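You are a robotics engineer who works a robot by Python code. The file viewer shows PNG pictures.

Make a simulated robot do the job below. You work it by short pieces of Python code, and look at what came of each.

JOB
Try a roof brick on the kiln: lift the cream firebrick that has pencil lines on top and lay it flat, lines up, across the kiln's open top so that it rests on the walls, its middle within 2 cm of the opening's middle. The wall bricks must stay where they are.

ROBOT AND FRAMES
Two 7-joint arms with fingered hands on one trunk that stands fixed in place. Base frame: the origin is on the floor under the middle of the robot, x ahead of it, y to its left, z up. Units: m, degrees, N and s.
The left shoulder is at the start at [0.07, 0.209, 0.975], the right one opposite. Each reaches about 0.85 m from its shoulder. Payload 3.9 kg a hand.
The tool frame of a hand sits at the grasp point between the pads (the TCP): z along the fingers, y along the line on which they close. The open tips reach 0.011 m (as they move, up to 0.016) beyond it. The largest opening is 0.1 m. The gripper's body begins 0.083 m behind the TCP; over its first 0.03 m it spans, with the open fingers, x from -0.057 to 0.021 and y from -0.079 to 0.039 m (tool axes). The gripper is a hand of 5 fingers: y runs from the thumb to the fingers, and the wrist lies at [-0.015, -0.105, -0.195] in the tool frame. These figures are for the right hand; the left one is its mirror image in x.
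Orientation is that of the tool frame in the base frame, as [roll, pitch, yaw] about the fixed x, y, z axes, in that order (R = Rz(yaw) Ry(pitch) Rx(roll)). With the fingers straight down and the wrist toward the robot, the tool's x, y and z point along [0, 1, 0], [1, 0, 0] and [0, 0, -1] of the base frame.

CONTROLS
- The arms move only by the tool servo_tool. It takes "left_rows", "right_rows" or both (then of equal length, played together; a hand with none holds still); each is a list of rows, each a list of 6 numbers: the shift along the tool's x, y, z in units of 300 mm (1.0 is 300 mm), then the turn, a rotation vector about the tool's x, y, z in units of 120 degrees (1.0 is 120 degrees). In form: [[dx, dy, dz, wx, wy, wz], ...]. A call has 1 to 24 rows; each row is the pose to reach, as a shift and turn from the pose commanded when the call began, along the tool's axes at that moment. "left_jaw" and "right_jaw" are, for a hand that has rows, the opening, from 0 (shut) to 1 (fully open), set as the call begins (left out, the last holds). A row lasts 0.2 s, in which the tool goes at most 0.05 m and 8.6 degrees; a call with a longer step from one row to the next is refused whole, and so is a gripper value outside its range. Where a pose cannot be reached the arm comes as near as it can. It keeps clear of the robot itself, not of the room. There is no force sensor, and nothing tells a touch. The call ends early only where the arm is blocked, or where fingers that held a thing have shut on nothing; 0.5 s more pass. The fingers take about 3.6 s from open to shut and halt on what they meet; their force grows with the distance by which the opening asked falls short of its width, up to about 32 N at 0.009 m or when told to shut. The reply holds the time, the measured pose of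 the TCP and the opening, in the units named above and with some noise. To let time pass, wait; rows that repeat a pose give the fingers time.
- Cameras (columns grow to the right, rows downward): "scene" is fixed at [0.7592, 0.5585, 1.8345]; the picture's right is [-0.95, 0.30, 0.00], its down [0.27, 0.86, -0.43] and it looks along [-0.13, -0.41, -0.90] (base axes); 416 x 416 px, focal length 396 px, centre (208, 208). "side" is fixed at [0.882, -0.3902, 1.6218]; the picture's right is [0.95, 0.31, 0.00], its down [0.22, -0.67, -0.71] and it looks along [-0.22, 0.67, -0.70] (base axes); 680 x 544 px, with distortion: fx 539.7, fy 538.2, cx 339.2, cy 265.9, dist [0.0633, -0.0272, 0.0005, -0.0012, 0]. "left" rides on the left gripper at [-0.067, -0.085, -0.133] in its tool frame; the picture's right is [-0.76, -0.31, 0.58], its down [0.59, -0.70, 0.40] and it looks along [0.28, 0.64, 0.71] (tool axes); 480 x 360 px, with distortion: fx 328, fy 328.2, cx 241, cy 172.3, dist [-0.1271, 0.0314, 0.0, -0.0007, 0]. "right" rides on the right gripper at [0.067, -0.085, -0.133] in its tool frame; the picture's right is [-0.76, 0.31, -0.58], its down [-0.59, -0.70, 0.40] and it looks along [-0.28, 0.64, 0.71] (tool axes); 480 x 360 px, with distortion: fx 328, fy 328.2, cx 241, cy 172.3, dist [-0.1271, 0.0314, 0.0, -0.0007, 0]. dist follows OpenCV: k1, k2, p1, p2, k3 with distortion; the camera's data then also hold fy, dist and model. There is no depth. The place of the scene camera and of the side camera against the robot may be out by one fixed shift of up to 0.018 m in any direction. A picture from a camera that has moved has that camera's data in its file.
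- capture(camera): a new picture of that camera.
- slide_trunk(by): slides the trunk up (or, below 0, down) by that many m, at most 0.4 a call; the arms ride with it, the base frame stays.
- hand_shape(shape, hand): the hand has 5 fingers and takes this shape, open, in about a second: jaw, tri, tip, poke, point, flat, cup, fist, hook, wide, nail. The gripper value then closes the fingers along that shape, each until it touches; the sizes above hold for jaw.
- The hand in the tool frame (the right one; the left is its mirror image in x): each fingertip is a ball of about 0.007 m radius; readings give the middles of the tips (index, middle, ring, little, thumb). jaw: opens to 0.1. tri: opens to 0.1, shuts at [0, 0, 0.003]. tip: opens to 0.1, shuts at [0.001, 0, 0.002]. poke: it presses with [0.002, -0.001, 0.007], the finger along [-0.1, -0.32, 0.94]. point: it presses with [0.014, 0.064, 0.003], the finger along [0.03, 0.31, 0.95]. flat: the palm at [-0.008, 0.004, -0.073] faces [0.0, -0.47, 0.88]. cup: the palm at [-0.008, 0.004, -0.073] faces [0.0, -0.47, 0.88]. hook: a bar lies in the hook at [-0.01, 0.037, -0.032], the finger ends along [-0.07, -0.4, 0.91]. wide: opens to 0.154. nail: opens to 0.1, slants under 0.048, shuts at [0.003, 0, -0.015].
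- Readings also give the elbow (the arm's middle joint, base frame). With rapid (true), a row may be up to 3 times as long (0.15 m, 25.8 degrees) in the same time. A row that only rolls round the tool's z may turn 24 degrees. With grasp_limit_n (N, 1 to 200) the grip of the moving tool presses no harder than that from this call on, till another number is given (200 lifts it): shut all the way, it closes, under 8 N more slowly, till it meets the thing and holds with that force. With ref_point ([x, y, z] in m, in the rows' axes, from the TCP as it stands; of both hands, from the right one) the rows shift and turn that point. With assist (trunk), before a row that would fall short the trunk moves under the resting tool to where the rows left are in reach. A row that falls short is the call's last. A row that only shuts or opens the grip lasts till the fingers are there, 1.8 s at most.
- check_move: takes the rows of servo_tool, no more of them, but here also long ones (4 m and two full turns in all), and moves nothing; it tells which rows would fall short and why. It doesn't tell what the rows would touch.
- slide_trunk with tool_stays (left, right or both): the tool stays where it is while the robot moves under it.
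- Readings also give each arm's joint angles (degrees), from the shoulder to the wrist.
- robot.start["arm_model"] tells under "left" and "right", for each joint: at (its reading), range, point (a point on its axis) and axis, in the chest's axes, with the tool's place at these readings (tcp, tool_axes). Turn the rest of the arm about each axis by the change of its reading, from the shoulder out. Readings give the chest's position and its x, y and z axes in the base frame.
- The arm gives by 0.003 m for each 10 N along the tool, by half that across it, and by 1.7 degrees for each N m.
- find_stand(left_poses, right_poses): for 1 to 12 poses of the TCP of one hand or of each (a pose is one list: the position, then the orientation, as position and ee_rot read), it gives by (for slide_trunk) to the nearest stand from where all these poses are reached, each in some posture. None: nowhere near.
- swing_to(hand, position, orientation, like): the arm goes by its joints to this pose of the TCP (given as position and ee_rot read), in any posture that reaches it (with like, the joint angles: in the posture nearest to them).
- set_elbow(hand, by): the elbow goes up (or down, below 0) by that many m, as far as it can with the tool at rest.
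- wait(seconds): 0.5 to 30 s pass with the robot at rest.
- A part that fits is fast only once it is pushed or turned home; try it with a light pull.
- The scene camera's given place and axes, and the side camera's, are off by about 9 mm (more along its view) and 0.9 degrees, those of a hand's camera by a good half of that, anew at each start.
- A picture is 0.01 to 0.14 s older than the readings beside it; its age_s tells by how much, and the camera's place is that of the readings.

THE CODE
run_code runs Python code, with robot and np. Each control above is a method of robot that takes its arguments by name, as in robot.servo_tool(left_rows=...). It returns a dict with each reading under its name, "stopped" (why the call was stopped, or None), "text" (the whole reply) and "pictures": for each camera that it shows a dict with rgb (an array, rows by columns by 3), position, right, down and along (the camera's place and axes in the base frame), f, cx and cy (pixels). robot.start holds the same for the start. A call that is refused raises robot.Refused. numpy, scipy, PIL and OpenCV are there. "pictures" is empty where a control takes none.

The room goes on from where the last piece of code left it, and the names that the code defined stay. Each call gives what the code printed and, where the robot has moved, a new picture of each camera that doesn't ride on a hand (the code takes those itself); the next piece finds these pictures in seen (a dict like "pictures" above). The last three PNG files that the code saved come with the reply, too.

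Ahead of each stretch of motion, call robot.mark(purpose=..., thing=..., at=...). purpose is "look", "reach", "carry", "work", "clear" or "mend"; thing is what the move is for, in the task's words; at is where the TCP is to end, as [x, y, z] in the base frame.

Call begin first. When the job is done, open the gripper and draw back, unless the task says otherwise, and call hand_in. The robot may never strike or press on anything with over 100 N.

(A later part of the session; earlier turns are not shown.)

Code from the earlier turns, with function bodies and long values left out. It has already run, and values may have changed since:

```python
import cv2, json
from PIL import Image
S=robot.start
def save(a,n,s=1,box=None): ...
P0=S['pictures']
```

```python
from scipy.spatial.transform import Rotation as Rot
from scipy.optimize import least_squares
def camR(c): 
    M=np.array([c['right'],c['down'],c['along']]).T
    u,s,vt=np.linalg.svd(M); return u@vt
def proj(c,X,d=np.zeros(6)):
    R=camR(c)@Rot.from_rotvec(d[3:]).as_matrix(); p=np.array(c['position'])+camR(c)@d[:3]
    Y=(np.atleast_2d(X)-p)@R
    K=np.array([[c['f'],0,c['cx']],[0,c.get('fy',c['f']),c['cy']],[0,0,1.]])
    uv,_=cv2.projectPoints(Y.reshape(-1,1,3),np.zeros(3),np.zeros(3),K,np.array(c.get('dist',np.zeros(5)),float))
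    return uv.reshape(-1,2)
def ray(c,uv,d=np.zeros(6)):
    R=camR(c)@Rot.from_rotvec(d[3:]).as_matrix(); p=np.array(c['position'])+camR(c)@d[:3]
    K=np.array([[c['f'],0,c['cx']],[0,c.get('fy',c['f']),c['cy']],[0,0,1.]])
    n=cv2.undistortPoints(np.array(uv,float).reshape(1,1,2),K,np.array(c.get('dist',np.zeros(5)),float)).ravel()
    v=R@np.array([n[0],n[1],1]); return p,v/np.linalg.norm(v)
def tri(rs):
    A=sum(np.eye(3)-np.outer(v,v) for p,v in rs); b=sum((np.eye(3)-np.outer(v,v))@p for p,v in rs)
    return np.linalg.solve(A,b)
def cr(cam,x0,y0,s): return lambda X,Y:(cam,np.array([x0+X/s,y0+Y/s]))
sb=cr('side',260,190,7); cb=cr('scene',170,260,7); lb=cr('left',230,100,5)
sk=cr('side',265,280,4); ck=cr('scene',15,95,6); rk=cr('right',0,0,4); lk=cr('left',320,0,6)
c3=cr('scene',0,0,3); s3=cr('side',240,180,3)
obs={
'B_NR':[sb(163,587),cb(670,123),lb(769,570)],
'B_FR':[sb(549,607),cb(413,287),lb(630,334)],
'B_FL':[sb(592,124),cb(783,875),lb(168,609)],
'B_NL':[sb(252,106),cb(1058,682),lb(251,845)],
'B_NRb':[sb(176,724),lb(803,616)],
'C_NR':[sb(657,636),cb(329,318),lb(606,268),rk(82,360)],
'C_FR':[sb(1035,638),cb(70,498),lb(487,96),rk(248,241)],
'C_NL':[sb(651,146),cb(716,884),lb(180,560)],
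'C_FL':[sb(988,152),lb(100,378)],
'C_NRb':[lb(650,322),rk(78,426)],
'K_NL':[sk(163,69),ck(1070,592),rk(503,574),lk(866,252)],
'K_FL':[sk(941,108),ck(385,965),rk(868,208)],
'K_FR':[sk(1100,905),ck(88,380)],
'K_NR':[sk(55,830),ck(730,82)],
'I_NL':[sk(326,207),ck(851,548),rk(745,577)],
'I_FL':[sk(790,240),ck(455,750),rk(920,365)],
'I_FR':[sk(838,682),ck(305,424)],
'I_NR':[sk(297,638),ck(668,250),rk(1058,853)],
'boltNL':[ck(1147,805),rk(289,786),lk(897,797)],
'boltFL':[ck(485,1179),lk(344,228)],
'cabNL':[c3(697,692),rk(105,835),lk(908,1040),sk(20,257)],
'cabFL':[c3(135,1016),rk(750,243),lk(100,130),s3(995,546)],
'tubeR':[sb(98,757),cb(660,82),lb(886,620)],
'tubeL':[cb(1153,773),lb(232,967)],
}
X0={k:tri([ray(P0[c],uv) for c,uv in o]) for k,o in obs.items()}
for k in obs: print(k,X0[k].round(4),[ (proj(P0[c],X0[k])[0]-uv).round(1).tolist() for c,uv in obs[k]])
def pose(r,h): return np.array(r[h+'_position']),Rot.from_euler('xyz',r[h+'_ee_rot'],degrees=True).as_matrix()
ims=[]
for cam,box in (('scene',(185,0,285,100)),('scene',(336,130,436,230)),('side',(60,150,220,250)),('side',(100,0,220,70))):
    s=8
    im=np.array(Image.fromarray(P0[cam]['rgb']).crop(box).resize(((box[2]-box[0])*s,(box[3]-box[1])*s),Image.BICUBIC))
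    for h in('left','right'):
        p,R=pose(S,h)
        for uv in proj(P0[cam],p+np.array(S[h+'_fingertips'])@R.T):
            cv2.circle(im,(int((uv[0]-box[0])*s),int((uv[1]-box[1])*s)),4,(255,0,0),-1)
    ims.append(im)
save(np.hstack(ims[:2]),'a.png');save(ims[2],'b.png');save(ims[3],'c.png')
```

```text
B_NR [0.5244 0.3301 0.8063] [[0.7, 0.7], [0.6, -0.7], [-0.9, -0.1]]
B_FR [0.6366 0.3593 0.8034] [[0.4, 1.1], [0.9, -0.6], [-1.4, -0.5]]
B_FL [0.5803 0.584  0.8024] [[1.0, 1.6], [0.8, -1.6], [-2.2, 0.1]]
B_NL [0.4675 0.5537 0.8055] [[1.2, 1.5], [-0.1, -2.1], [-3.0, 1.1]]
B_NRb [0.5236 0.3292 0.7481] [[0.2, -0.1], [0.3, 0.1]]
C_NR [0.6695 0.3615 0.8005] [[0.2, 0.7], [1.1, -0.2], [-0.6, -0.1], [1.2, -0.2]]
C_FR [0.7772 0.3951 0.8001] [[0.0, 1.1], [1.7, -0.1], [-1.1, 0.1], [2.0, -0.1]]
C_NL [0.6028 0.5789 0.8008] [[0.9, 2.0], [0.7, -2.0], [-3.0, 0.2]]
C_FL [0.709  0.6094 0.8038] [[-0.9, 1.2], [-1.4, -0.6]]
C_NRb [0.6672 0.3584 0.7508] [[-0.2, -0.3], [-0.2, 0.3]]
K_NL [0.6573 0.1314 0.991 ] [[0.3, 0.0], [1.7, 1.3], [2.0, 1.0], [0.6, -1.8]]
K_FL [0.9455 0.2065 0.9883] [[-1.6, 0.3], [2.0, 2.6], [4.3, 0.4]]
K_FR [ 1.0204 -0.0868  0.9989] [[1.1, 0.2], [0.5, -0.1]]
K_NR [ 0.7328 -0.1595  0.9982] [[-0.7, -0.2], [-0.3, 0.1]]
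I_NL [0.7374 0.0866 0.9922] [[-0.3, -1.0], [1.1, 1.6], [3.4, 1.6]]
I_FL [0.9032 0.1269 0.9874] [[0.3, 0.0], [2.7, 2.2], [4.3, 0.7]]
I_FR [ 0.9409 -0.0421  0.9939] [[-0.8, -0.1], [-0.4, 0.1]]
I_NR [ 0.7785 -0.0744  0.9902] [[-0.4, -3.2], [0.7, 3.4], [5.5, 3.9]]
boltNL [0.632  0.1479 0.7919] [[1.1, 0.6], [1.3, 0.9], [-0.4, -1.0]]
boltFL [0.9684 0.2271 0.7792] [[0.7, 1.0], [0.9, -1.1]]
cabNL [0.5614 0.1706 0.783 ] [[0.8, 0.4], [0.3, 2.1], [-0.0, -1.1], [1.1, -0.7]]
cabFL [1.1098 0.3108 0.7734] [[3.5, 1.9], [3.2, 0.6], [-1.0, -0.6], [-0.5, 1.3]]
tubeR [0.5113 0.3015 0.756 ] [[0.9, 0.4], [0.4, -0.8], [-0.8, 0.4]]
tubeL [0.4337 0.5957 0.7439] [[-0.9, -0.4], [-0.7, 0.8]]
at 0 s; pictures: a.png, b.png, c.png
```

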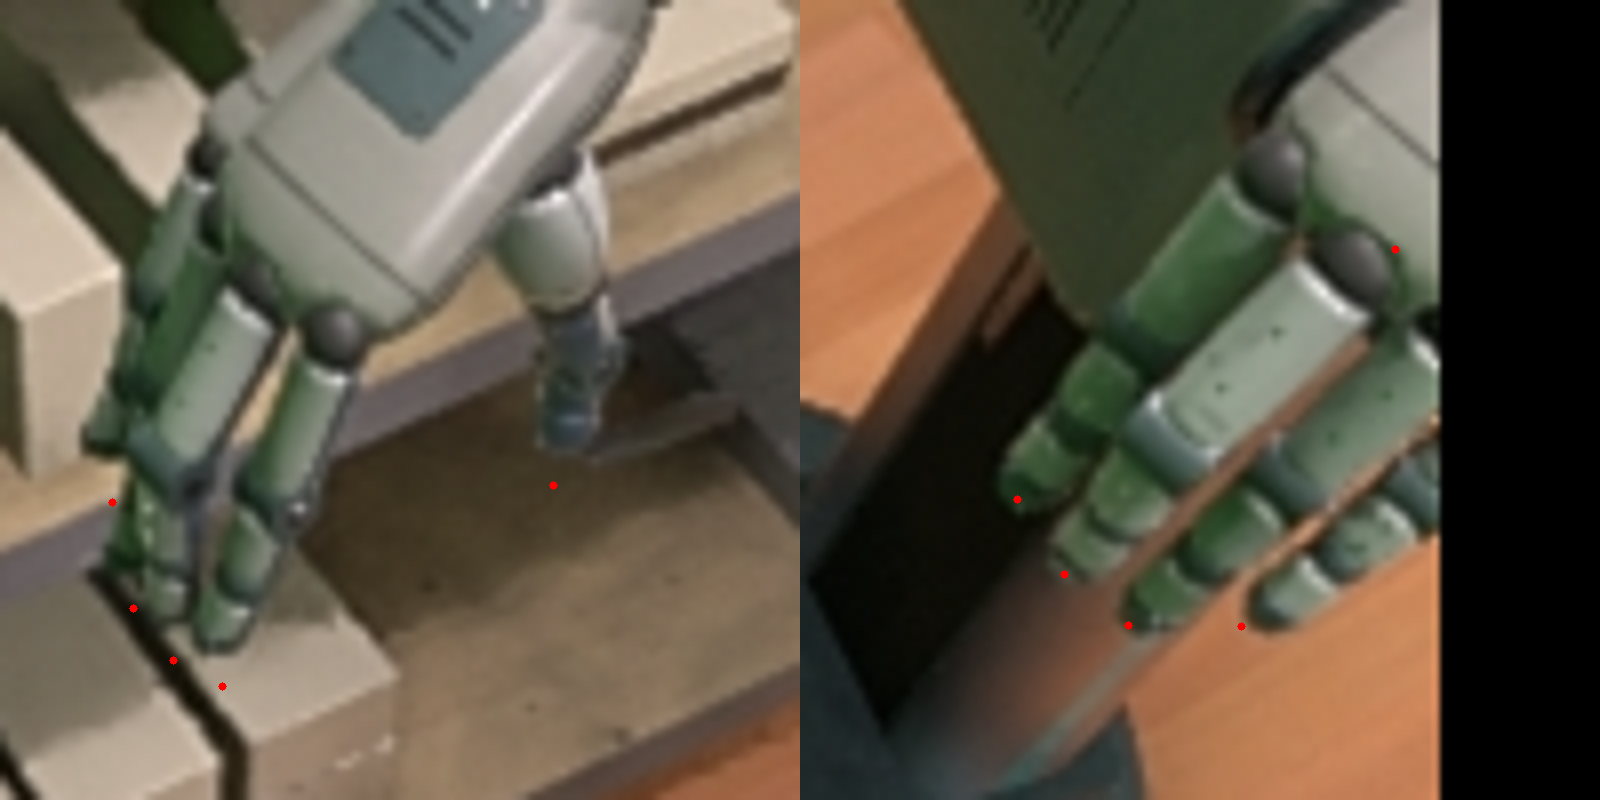

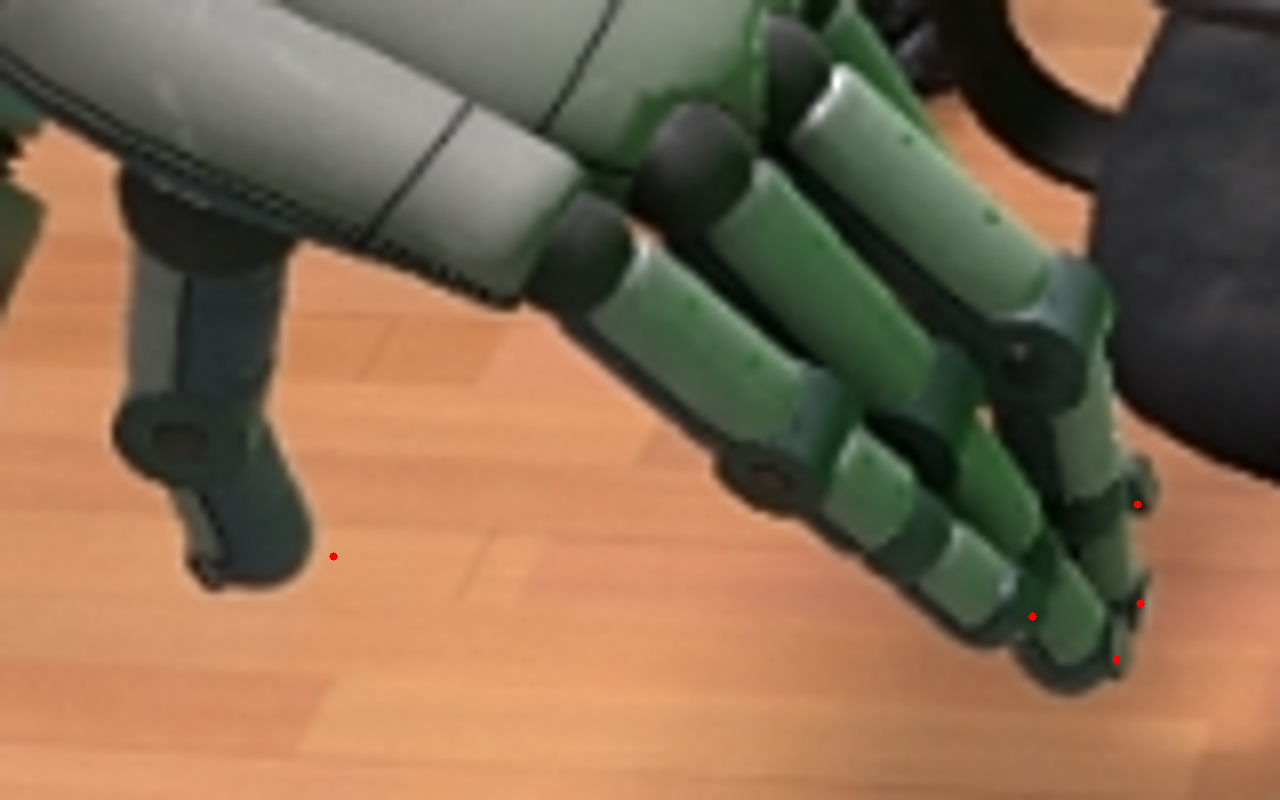

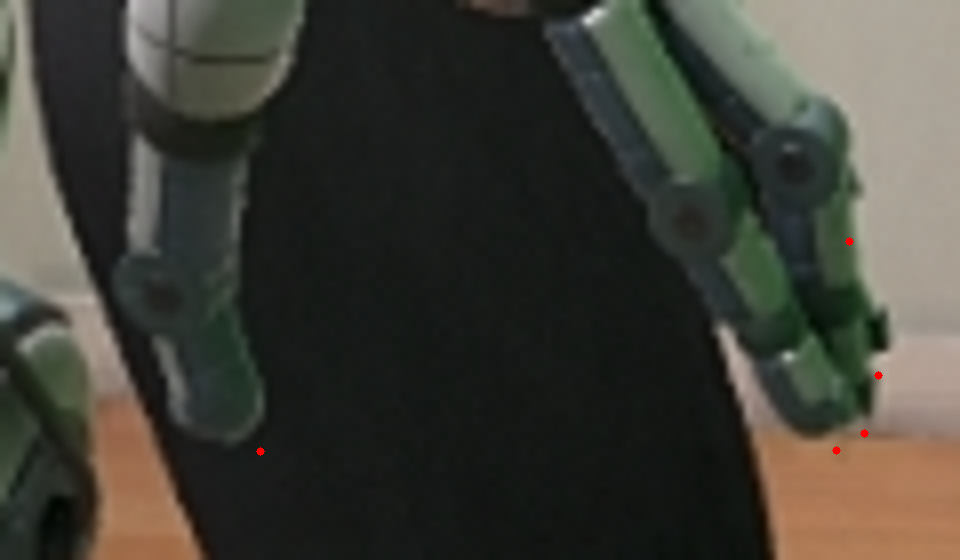

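```python
def tips(r,h):
    p,R=pose(r,h); return p+np.array(r[h+'_fingertips'])@R.T
TL,TR=tips(S,'left'),tips(S,'right')
a1=cr('scene',185,0,8);a2=cr('scene',236,130,8);a3=cr('side',60,150,8);a4=cr('side',100,0,8); l2=cr('left',0,0,2)
known=[(TR[0],a1(220,625)),(TR[1],a1(165,597)),(TR[4],a1(568,425)),(TR[3],a1(105,435)),
(TL[0],a2(1028,485)),(TL[1],a2(1078,556)),(TL[2],a2(1148,605)),(TL[3],a2(1273,604)),
(TR[4],a3(258,533)),(TR[3],a3(990,603)),(TR[2],a3(1068,645)),
(TL[4],a4(222,402)),(TL[0],a4(812,402)),
(TR[0],rk(1024,640)),(TR[1],rk(1097,705)),(TR[2],rk(1183,750)),
(TL[0],l2(456,309)),(TL[1],l2(421,342)),(TL[2],l2(376,366))]
cams=['scene','side','left','right']; names=list(obs)
def unpack(x):
    D={c:x[6*i:6*i+6] for i,c in enumerate(cams)}
    X={k:x[24+3*i:27+3*i] for i,k in enumerate(names)}
    return D,X
def res(x):
    D,X=unpack(x); r=[]
    for c in cams:
        sp,sr=(0.012,np.radians(0.7)) if c in('scene','side') else (0.004,np.radians(0.45))
        r+=list(D[c][:3]/sp)+list(D[c][3:]/sr)
    for k in names:
        for c,uv in obs[k]: r+=list((proj(P0[c],X[k],D[c])[0]-uv)/(0.5 if k[0]=='B' else 1.0))
    for T,(c,uv) in known: r+=list((proj(P0[c],T,D[c])[0]-uv)/(1.2 if c in('scene','side') else 2.5))
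    for g in (['B_NR','B_FR','B_FL','B_NL'],['C_NR','C_FR','C_FL','C_NL'],['K_NL','K_FL','K_FR','K_NR','I_NL','I_FL','I_FR','I_NR'],['boltNL','boltFL'],['cabNL','cabFL'],['tubeR','tubeL']):
        z=np.array([X[k][2] for k in g]); r+=list((z-z.mean())/0.001)
    return np.array(r)
x0=np.concatenate([np.zeros(24)]+[X0[k] for k in names])
sol=least_squares(res,x0,loss='soft_l1',x_scale=0.01)
D,X=unpack(sol.x)
print(sol.cost,len(sol.fun))
for c in cams: print(c,D[c][:3].round(4),np.degrees(D[c][3:]).round(2))
for k in obs: print(k,X[k].round(4),[ (proj(P0[c],X[k],D[c])[0]-uv).round(1).tolist() for c,uv in obs[k]])
print([(c,(proj(P0[c],T,D[c])[0]-uv).round(1).tolist()) for T,(c,uv) in known])
for a,b in [('B_NR','B_FR'),('B_NL','B_FL'),('B_NR','B_NL'),('B_FR','B_FL'),('C_NR','C_NL'),('B_FR','C_NR'),('B_FL','C_NL'),('K_NR','K_FR'),('K_NL','K_FL'),('K_NR','K_NL'),('K_FR','K_FL'),('I_NR','I_FR'),('I_NL','I_FL'),('I_NR','I_NL'),('I_FR','I_FL'),('tubeR','tubeL')]:
    d=X[b]-X[a]; print(a,b,np.linalg.norm(d).round(4),np.degrees(np.arctan2(d[1],d[0])).round(1))
for g in 'BCKI': print(g,np.mean([X[g+'_'+s] for s in('NR','FR','FL','NL')],0).round(4))
```

```text
16.087038388825366 222
scene [0.0083 0.0023 0.0186] [-0.41 -0.34 -0.62]
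side [-0.001  -0.0018  0.0195] [-0.1   0.21 -0.43]
left [-0.0024 -0.0004 -0.0027] [-0.2  -0.45 -0.01]
right [ 0.0026 -0.0005 -0.0072] [-0.    0.05  0.19]
B_NR [0.5257 0.3356 0.8017] [[-0.1, 0.2], [0.2, 0.1], [-0.1, -0.1]]
B_FR [0.6369 0.3651 0.8013] [[-0.2, 0.1], [0.0, -0.2], [-0.3, -0.2]]
B_FL [0.5792 0.5877 0.8015] [[0.0, -0.2], [0.1, 0.1], [0.2, -0.0]]
B_NL [0.4675 0.5577 0.8019] [[0.1, 0.2], [-0.4, -0.1], [-0.3, 0.5]]
B_NRb [0.526  0.337  0.7406] [[0.2, -0.1], [0.2, 0.1]]
C_NR [0.6699 0.367  0.7993] [[-0.2, -0.4], [-0.1, 0.1], [0.5, 0.1], [0.2, -0.3]]
C_FR [0.7768 0.4009 0.7996] [[0.0, 0.0], [-0.2, 0.1], [0.2, 0.5], [0.1, -0.0]]
C_NL [0.6016 0.5831 0.7995] [[0.0, 0.4], [-0.2, -0.2], [-0.6, 0.2]]
C_FL [0.7099 0.6186 0.7994] [[-0.0, -0.1], [0.1, -0.0]]
C_NRb [0.6726 0.3675 0.7415] [[-0.1, -0.1], [-0.0, 0.1]]
K_NL [0.6594 0.1363 0.9877] [[0.5, 0.2], [0.2, -0.2], [-0.3, -0.2], [0.3, -0.0]]
K_FL [0.9436 0.2121 0.9877] [[-0.6, -0.0], [-1.0, 0.4], [-0.0, 0.2]]
K_FR [ 1.0179 -0.0723  0.9878] [[0.1, 0.2], [0.5, 0.4]]
K_NR [ 0.7333 -0.1465  0.9877] [[0.0, 0.1], [0.3, 0.2]]
I_NL [0.7389 0.0922 0.9879] [[0.3, 0.1], [-0.6, -0.2], [-0.9, 0.4]]
I_FL [0.901  0.1323 0.9874] [[0.5, -0.2], [0.6, -0.8], [-0.1, -0.1]]
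I_FR [ 0.9395 -0.0297  0.9873] [[-0.2, -0.3], [-1.3, -0.6]]
I_NR [ 0.7802 -0.0683  0.9874] [[-0.1, -0.6], [-0.9, 0.2], [0.4, 0.5]]
boltNL [0.634  0.153  0.7854] [[0.1, -0.0], [0.2, -0.2], [0.1, 0.2]]
boltFL [0.9618 0.2381 0.7854] [[-0.0, 0.0], [0.0, 0.0]]
cabNL [0.5631 0.1764 0.7769] [[0.3, 0.2], [-0.1, 0.3], [-0.2, -0.3], [0.1, 0.1]]
cabFL [1.1058 0.3174 0.7768] [[0.4, 0.2], [0.2, -0.5], [-0.0, -0.4], [-0.2, 0.3]]
tubeR [0.513  0.3071 0.7518] [[-0.1, 0.0], [-0.0, -0.3], [-0.2, -0.0]]
tubeL [0.4321 0.5971 0.7519] [[0.4, 0.3], [0.5, -0.3]]
[('scene', [-0.0, 0.5]), ('scene', [0.6, 0.6]), ('scene', [-0.7, 0.2]), ('scene', [0.4, 0.4]), ('scene', [1.1, -1.2]), ('scene', [0.8, -0.4]), ('scene', [0.1, 0.2]), ('scene', [-0.9, 0.4]), ('side', [0.4, 0.2]), ('side', [-0.9, -0.1]), ('side', [0.3, 0.3]), ('side', [-0.3, -0.7]), ('side', [-0.1, -0.1]), ('right', [1.4, -0.2]), ('right', [-0.2, -0.9]), ('right', [0.5, 0.2]), ('left', [-0.3, 0.2]), ('left', [0.5, 0.2]), ('left', [0.1, -1.4])]
B_NR B_FR 0.115 14.8
B_NL B_FL 0.1157 15.0
B_NR B_NL 0.2295 104.7
B_FR B_FL 0.2299 104.5
C_NR C_NL 0.2265 107.5
B_FR C_NR 0.0331 3.4
B_FL C_NL 0.023 -11.6
K_NR K_FR 0.2941 14.6
K_NL K_FL 0.2942 14.9
K_NR K_NL 0.2923 104.6
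K_FR K_FL 0.2939 104.6
I_NR I_FR 0.164 13.6
I_NL I_FL 0.167 13.9
I_NR I_NL 0.1658 104.4
I_FR I_FL 0.1666 103.4
tubeR tubeL 0.3011 105.6
B [0.5523 0.4615 0.8016]
C [0.6895 0.4924 0.7994]
K [0.8385 0.0324 0.9877]
I [0.8399 0.0316 0.9875]
at 0 s; pictures: none, as the robot has not moved
```

```python
AM=S['arm_model']['left']
q0=np.array(AM['at']); PT=np.array(AM['point']); AX=np.array(AM['axis']); AX/=np.linalg.norm(AX,axis=1)[:,None]; RNG=np.array(AM['range'])
def fk(q,full=False):
    R=np.eye(3); t=np.zeros(3); pts=[]
    for i in range(7):
        pts.append(R@PT[i]+t)
        Ri=Rot.from_rotvec(AX[i]*np.radians(q[i]-q0[i])).as_matrix()
        t=R@(PT[i]-Ri@PT[i])+t; R=R@Ri
    p=R@np.array(AM['tcp'])+t; Rt=R@np.array(AM['tool_axes']).T
    return (p,Rt,np.array(pts)) if full else (p,Rt)
for e in (2,5,10,15,20,25,30,40):
    q=q0.copy(); q[3]=e; p,R,pts=fk(q,True); print(e,np.linalg.norm(pts[5]-pts[1]).round(4),(R.T@(pts[5]-p)).round(4))
yaw=np.radians(14.7); U=np.array([np.cos(yaw),np.sin(yaw),0]); V=np.array([-np.sin(yaw),np.cos(yaw),0]); Z=np.array([0,0,1.])
Rd=np.array([V,U,-Z]).T
def Rg(th,ph,dy=0):
    return Rot.from_rotvec(Z*np.radians(dy)).as_matrix()@Rot.from_rotvec(-V*np.radians(th)).as_matrix()@Rot.from_rotvec(-U*np.radians(ph)).as_matrix()@Rd
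def eul(R): return Rot.from_matrix(R).as_euler('xyz',degrees=True)
Bc=np.array([0.5523,0.4615,0.8016]); Kc=np.array([0.839,0.032,0.9877])
print(Rg(10,30).round(2))
for th in (0,5,10):
  for ph in (0,20,30,40,50):
    R=Rg(th,ph); p=Kc+Z*0.045
    w=p+R@np.array([0.015,-0.105,-0.195])
    try: r=robot.find_stand(left_poses=[list(p)+list(eul(R))]); t=r['text']
    except robot.Refused as e: t=str(e)
    print(th,ph,w.round(3),np.hypot(w[0]-0.07,w[1]-0.209).round(4),t[:200].replace('\n',' | '))
for k in ('tubeR','tubeL','C_NR','C_NL'): print(k,((X[k]-Bc)@np.array([U,V,Z]).T).round(4))
```

```text
2 0.626 [ 0.015  -0.1053 -0.195 ]
5 0.6271 [ 0.015  -0.1053 -0.195 ]
10 0.6279 [ 0.015  -0.1053 -0.195 ]
15 0.6275 [ 0.015  -0.1053 -0.195 ]
20 0.6259 [ 0.015  -0.1053 -0.195 ]
25 0.6232 [ 0.015  -0.1053 -0.195 ]
30 0.6192 [ 0.015  -0.1053 -0.195 ]
40 0.6079 [ 0.015  -0.1053 -0.195 ]
[[-0.14  0.95  0.27]
 [ 0.86  0.25 -0.45]
 [-0.49  0.17 -0.85]]
0 0 [0.734 0.02  1.228] 0.6901 by: None
0 20 [0.717 0.084 1.211] 0.659 by: None
0 30 [0.709 0.112 1.194] 0.6467 by: None
0 40 [0.703 0.138 1.172] 0.6367 by: None
0 50 [0.697 0.159 1.147] 0.6291 by: None
5 0 [0.718 0.016 1.218] 0.6758 by: None
5 20 [0.702 0.08  1.201] 0.6454 by: None
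5 30 [0.696 0.109 1.184] 0.6342 by: None
5 40 [0.691 0.135 1.163] 0.6257 by: None
5 50 [0.688 0.157 1.137] 0.6201 by: None
10 0 [0.702 0.012 1.207] 0.6625 by: None
10 20 [0.689 0.076 1.19 ] 0.6327 by: None
10 30 [0.684 0.106 1.173] 0.6225 by: None
10 40 [0.681 0.132 1.152] 0.6156 by: None
10 50 [0.68  0.155 1.127] 0.6119 by: None
tubeR [-0.0772 -0.1394 -0.0498]
tubeL [-0.0819  0.1617 -0.0497]
C_NR [ 0.0898 -0.1212 -0.0023]
C_NL [ 0.0786  0.1051 -0.0021]
at 0 s; pictures: scene, side
```

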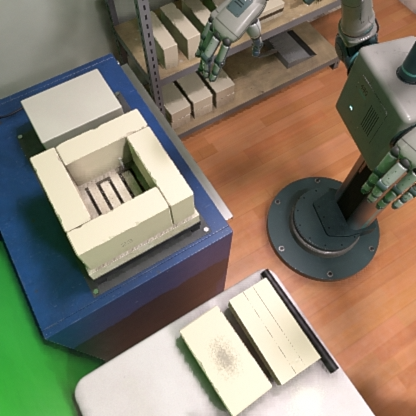

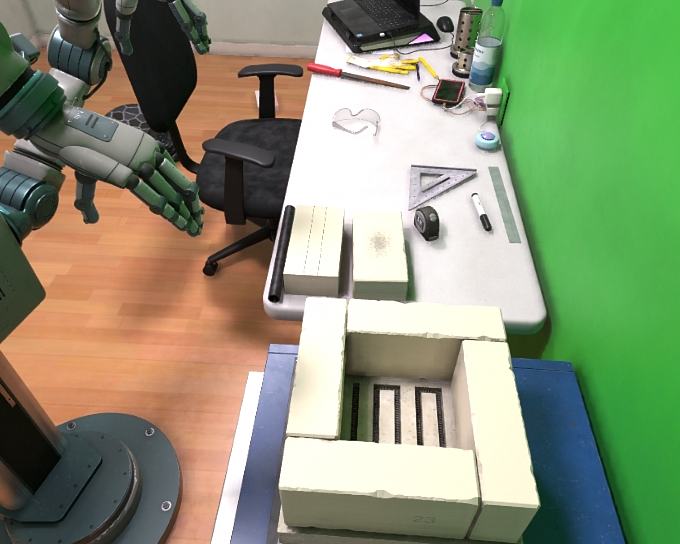

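```python
pL,RL=pose(S,'left')
def row(p0,R0,p,R): return list(R0.T@(p-p0)/0.3)+list(Rot.from_matrix(R0.T@R).as_rotvec()/np.radians(120))
WR=np.array([0.015,-0.1053,-0.195])
def fs(p,R):
    try: return robot.find_stand(left_poses=[list(p)+list(eul(R))])['text']
    except robot.Refused as e: return str(e)
dirr=np.array([0.769,-0.177,0]);dirr/=np.linalg.norm(dirr)
for th,ph in ((5,30),(0,0),(30,0)):
  R=Rg(th,ph)
  for back in (0,0.01,0.02,0.03,0.04,0.06,0.08,0.1,0.12):
    p=Kc+Z*0.045-dirr*back; w=p+R@WR
    t=fs(p,R); print(th,ph,back,np.hypot(w[0]-0.07,w[1]-0.209).round(4),w[2].round(3),t)
    if 'None' not in t: break
R=Rg(5,30)
for d in (0.59,0.60,0.61,0.615,0.62,0.625,0.63):
    w=np.array([0.07,0.2087,0.975])+d*np.array([0.987,-0.16,0]); p=w-R@WR
    print(d,robot.check_move(left_rows=[row(pL,RL,p,R)])['text'])
```

```text
5 30 0 0.6339 1.184 by: None
5 30 0.01 0.6239 1.184 by: None
5 30 0.02 0.6139 1.184 by: None
5 30 0.03 0.604 1.184 by: None
5 30 0.04 0.594 1.184 by: 0.2
0 0 0 0.6898 1.228 by: None
0 0 0.01 0.6798 1.228 by: None
0 0 0.02 0.6698 1.228 by: None
0 0 0.03 0.6598 1.228 by: None
0 0 0.04 0.6499 1.228 by: None
0 0 0.06 0.6299 1.228 by: None
0 0 0.08 0.6099 1.228 by: None
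0 0 0.1 0.59 1.228 by: 0.2
30 0 0 0.6195 1.149 by: None
30 0 0.01 0.6096 1.149 by: None
30 0 0.02 0.5996 1.149 by: None
30 0 0.03 0.5897 1.149 by: 0.1
0.59 every row is in reach
left fingertips at the last pose, as now bent (base frame): [[0.85, 0.044, 0.832], [0.85, 0.057, 0.821], [0.847, 0.074, 0.816], [0.836, 0.095, 0.826], [0.741, 0.019, 0.817]]
0.6 every row is in reach
left fingertips at the last pose, as now bent (base frame): [[0.86, 0.042, 0.832], [0.86, 0.055, 0.821], [0.857, 0.072, 0.816], [0.846, 0.093, 0.826], [0.751, 0.018, 0.817]]
0.61 every row is in reach
left fingertips at the last pose, as now bent (base frame): [[0.87, 0.041, 0.832], [0.869, 0.054, 0.821], [0.867, 0.07, 0.816], [0.856, 0.092, 0.826], [0.76, 0.016, 0.817]]
0.615 every row is in reach
left fingertips at the last pose, as now bent (base frame): [[0.875, 0.04, 0.832], [0.874, 0.053, 0.821], [0.872, 0.07, 0.816], [0.861, 0.091, 0.826], [0.765, 0.015, 0.817]]
0.62 every row is in reach
left fingertips at the last pose, as now bent (base frame): [[0.88, 0.039, 0.832], [0.879, 0.052, 0.821], [0.876, 0.069, 0.816], [0.866, 0.09, 0.826], [0.77, 0.014, 0.817]]
0.625 every row is in reach
left fingertips at the last pose, as now bent (base frame): [[0.885, 0.038, 0.832], [0.884, 0.052, 0.821], [0.881, 0.068, 0.816], [0.871, 0.09, 0.826], [0.775, 0.014, 0.817]]
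0.63 left hand would fall short: row 1 (row 1: the arm is stretched; short by 0.005 m and 0.0 degrees; no clear posture reaches the last pose from here; it does with the tool turned by [-17.0, -23.0, 9.0] degrees about the base axes; with assist the robot looks for a place from which the rows are in reach)
left fingertips at the last pose, as now bent (base frame): [[0.89, 0.038, 0.832], [0.889, 0.051, 0.821], [0.886, 0.067, 0.816], [0.876, 0.089, 0.826], [0.78, 0.013, 0.817]]
at 0 s; pictures: scene, side
```

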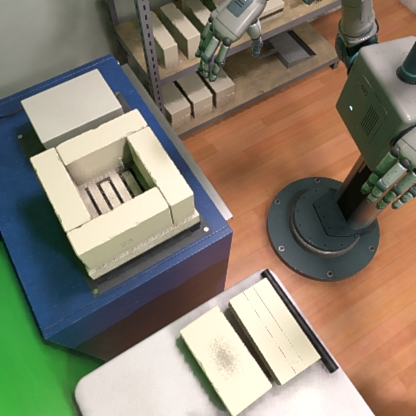

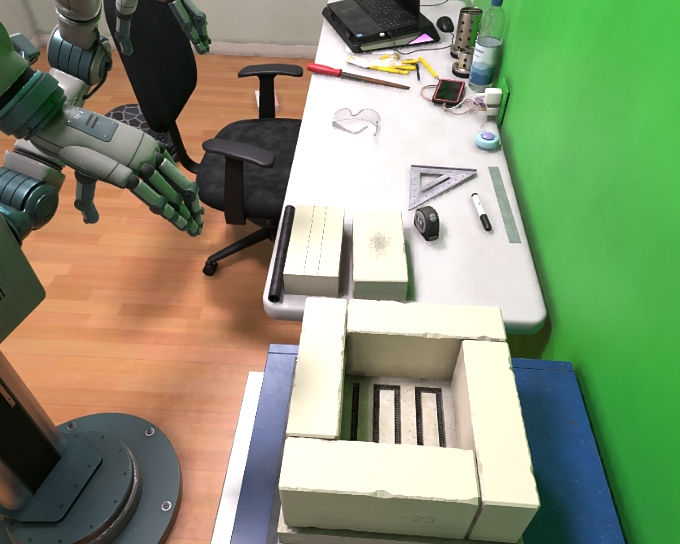

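```python
robot.mark(purpose='reach',thing='cream firebrick with pencil lines',at=[0.552,0.462,0.785])
r=robot.hand_shape(shape='wide',hand='left'); print(r['text'])
r1=r
P1={c:robot.capture(camera=c)['pictures'][c] for c in ('left','side','scene')}
save(P1['left']['rgb'],'a.png',2)
save(P1['side']['rgb'],'b.png',4,(0,0,260,260))
```

```text
time: 0.9
left_position: [0.3667, 0.331, 1.2518]
left_ee_rot: [180.0, -0.1, 109.4]
left_finger_gap: 0.1523
left_shape: wide
left_fingertips: [[-0.0055, 0.0808, -0.0187], [0.0107, 0.0823, -0.0135], [0.0283, 0.0807, -0.0162], [0.0455, 0.073, -0.0378], [0.0, -0.0848, -0.0128]]
left_joint angles: [169.6, 53.3, 72.9, 79.6, -5.3, -163.6, 111.6]
left_elbow: [0.1157, 0.4201, 1.1655]
right_position: [0.5306, 0.0002, 1.2243]
right_ee_rot: [179.9, -0.1, 109.4]
right_finger_gap: 0.0999
right_shape: jaw
right_fingertips: [[0.0059, 0.055, 0.0001], [-0.0114, 0.0574, 0.004], [-0.0283, 0.0574, -0.0001], [-0.0433, 0.0527, -0.021], [0.0006, -0.0577, 0.0035]]
right_joint angles: [161.8, -1.5, 34.8, 46.8, 13.1, -96.2, 37.9]
right_elbow: [0.1864, -0.1832, 1.2425]
trunk travel left (down, up): [-0.617, 0.223]
chest position: [0.0004, 0.0002, 0.9749]
chest axes: [[1.0, 0.0, 0.0], [0.0, 1.0, 0.0], [0.0, 0.0, 1.0]]
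at 1 s; pictures: scene, side, a.png, b.png
```

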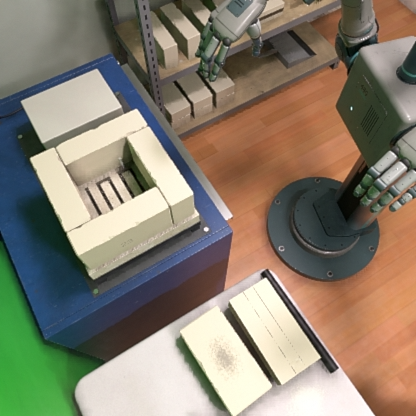

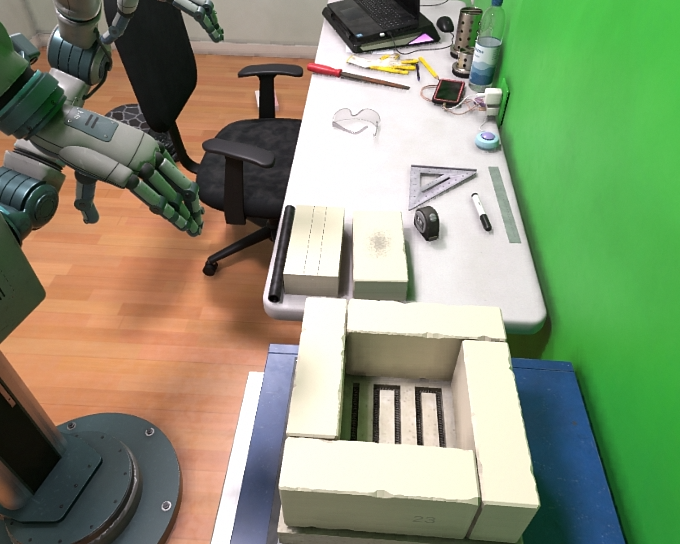

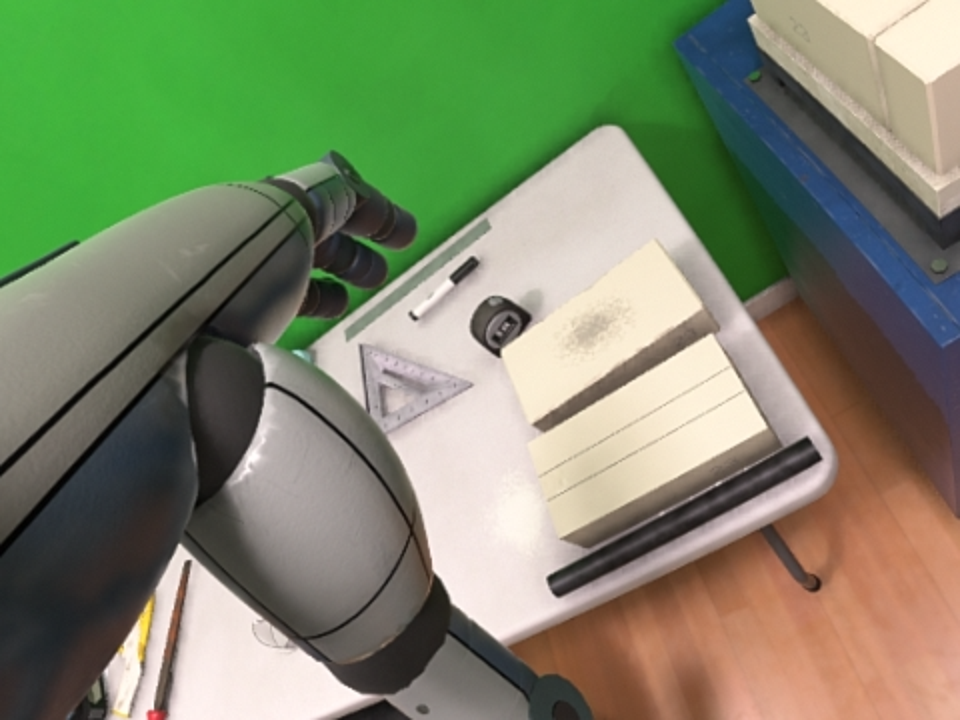

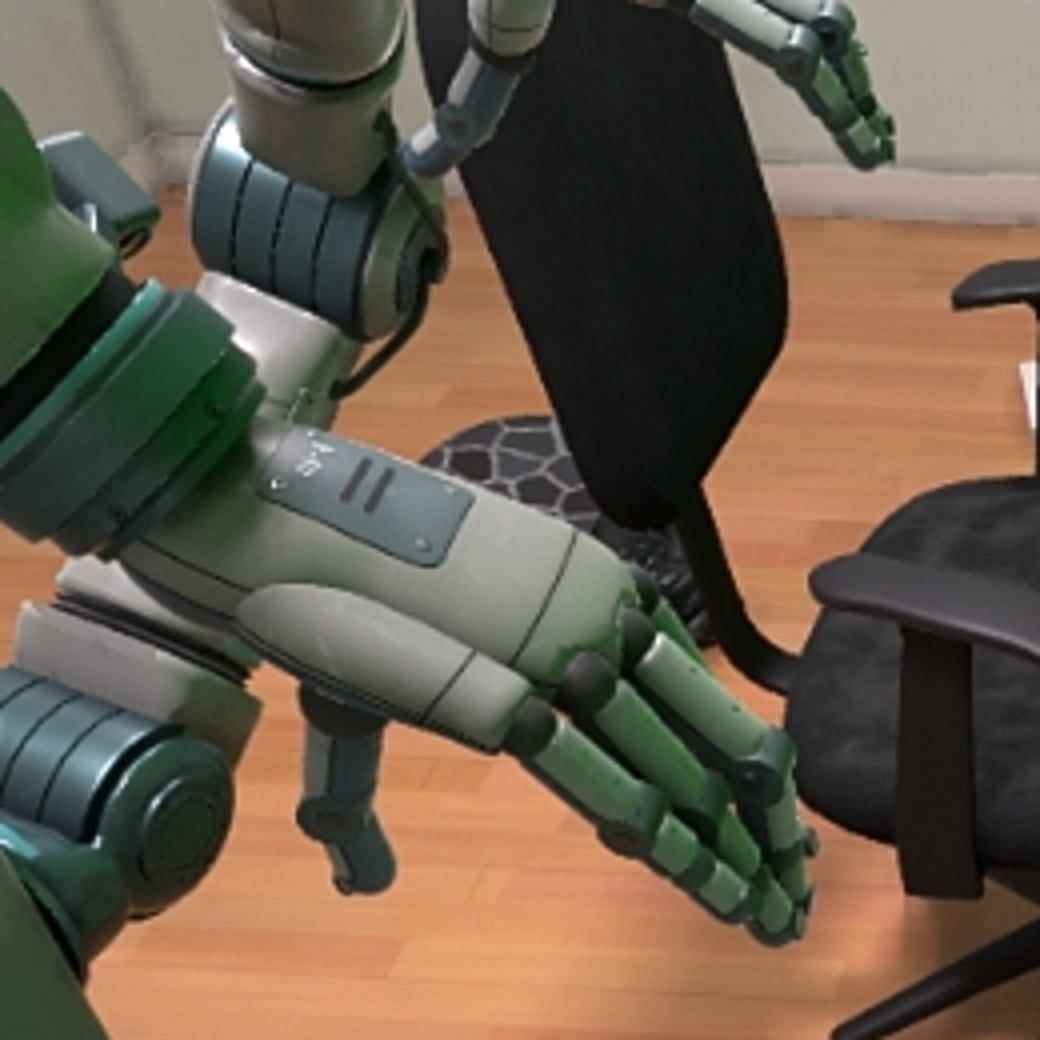

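```python
pR,RR=pose(S,'right')
def rr(o,P=P0): return ray(P[o[0]],o[1],D[o[0]])
def toR(Xw): t=RR.T@(Xw-pR); t[0]*=-1; return t.round(4)
def toL(Xw): return (RL.T@(Xw-pL)).round(4)
print('little MCP',toR(tri([rr(a3(578,250)),rr(a1(212,160))])))
print('ring MCP',toR(tri([rr(a3(693,168)),rr(a1(222,220))])))
print('mid MCP',toR(tri([rr(a3(790,75)),rr(a1(255,288))])))
print('mid PIP',toR(tri([rr(a3(1050,330)),rr(a1(172,460))])))
print('thumb IP',toR(tri([rr(a3(195,420)),rr(a1(585,360))])))
print('L mid PIP',toL(tri([rr(a4(805,152)),rr(a2(1170,440))])))
print('L idx PIP',toL(tri([rr(a4(700,212)),rr(a2(1135,335))])))
def onx(o,x,hand,P=P0):
    p,v=rr(o,P); pp,R=(pL,RL) if hand=='L' else (pR,RR)
    p=R.T@(p-pp); v=R.T@v
    if hand=='R': p[0]*=-1; v[0]*=-1
    return (p+v*(x-p[0])/v[0]).round(4)
for n,o,x in [('lMCP',a3(578,250),0.047),('lPIP',a3(790,440),0.045),('lDIP',a3(905,540),0.044),('ltip',a3(990,603),0.043),('rMCP',a3(693,168),0.029),('rPIP',a3(920,405),0.0285),('rtip',a3(1068,645),0.028),('mMCP',a3(790,75),0.01),('mPIP',a3(1050,330),0.011),('mDIP',a3(1085,515),0.011),('tIP',a3(195,420),0),('tMCP',a3(210,190),0),('palm corner',a3(510,305),0.054),('palm edge',a3(300,238),0.054),('palm edge',a3(40,125),0.052)]:
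    print(n,onx(o,x,'R'))
for n,o,x in [('iPIP',a4(700,212),-0.009),('iDIP',a4(775,330),-0.007),('itip',a4(812,402),-0.006),('tIP',a4(175,290),0),('tMCP',a4(200,110),0)]: print(n,onx(o,x,'L'))
save(np.vstack([P0['side']['rgb'][0:70,90:240],P1['side']['rgb'][0:70,90:240]]),'a.png',9)
```

```text
little MCP [ 0.0482  0.0185 -0.08  ]
ring MCP [ 0.0315  0.0279 -0.0798]
mid MCP [ 0.0104  0.0345 -0.079 ]
mid PIP [ 0.0112  0.0581 -0.0408]
thumb IP [-0.0015 -0.0609 -0.0161]
L mid PIP [ 0.0098  0.0578 -0.0407]
L idx PIP [-0.0108  0.0421 -0.037 ]
lMCP [ 0.047   0.0182 -0.0789]
lPIP [ 0.045   0.0352 -0.0489]
lDIP [ 0.044   0.0454 -0.032 ]
ltip [ 0.043   0.0535 -0.0207]
rMCP [ 0.029   0.0271 -0.0779]
rPIP [ 0.0285  0.0462 -0.0414]
rtip [ 0.028   0.0571 -0.0003]
mMCP [ 0.01    0.0347 -0.0784]
mPIP [ 0.011   0.0592 -0.0399]
mDIP [ 0.011   0.0581 -0.0088]
tIP [ 0.     -0.0597 -0.0169]
tMCP [ 0.     -0.0457 -0.0542]
palm corner [ 0.054   0.0114 -0.0762]
palm edge [ 0.054  -0.0094 -0.0857]
palm edge [ 0.052  -0.0339 -0.0997]
iPIP [-0.009   0.0417 -0.0363]
iDIP [-0.007   0.0509 -0.0141]
itip [-0.006   0.0551 -0.0002]
tIP [ 0.     -0.0608 -0.0173]
tMCP [ 0.     -0.0471 -0.0497]
at 1 s; pictures: a.png
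```

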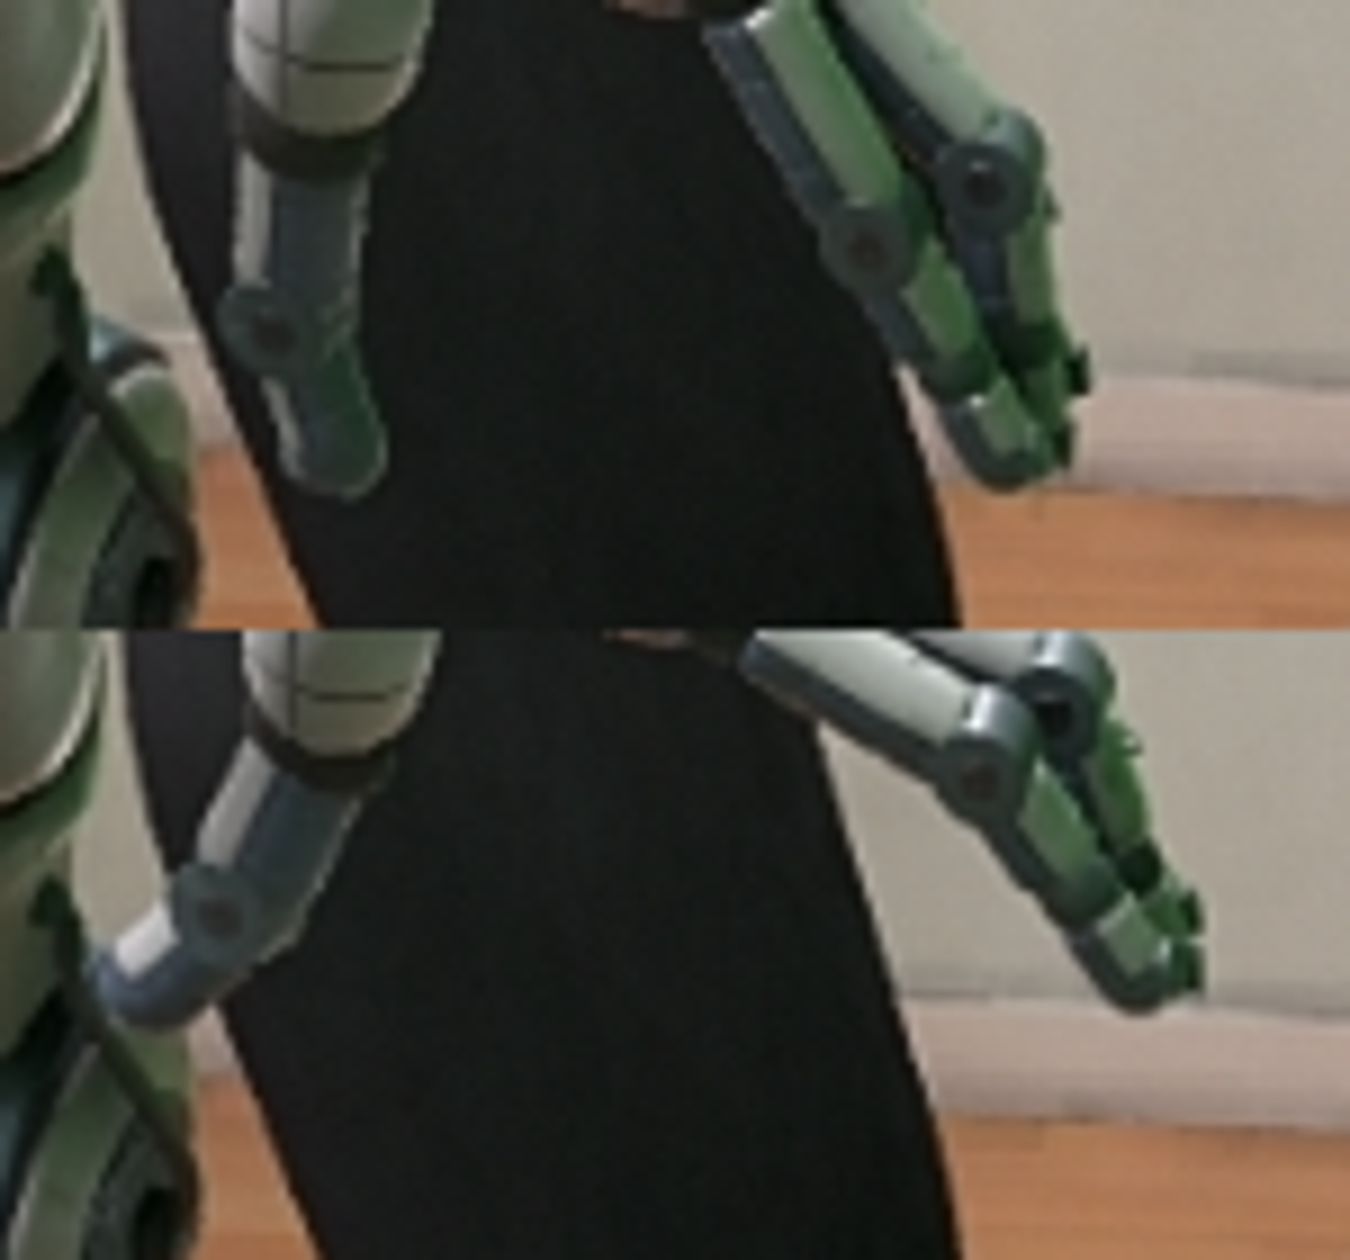

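```python
w4=lambda X_,Y_:('side',np.array([90+X_/9,(Y_-630)/9]))
for n,o,x in [('iPIP',w4(990,760),-0.009),('iDIP',w4(1088,905),-0.007),('itip',w4(1142,975),-0.006),('mPIP',w4(1065,690),0.011),('mDIP',w4(1125,868),0.011),('tIP',w4(230,900),0),('ttip',w4(150,985),0),('tMCP',w4(315,745),0)]: print(n,onx(o,x,'L',P1))
save(P1['scene']['rgb'],'a.png',10,(336,130,416,230))
```

```text
iPIP [-0.009   0.063  -0.0535]
iDIP [-0.007   0.0745 -0.0301]
itip [-0.006   0.0813 -0.0184]
mPIP [ 0.011   0.0728 -0.0572]
mDIP [ 0.011   0.0779 -0.0291]
tIP [ 0.     -0.0674 -0.0263]
ttip [ 0.     -0.0846 -0.0122]
tMCP [ 0.     -0.0467 -0.051 ]
at 1 s; pictures: a.png
```

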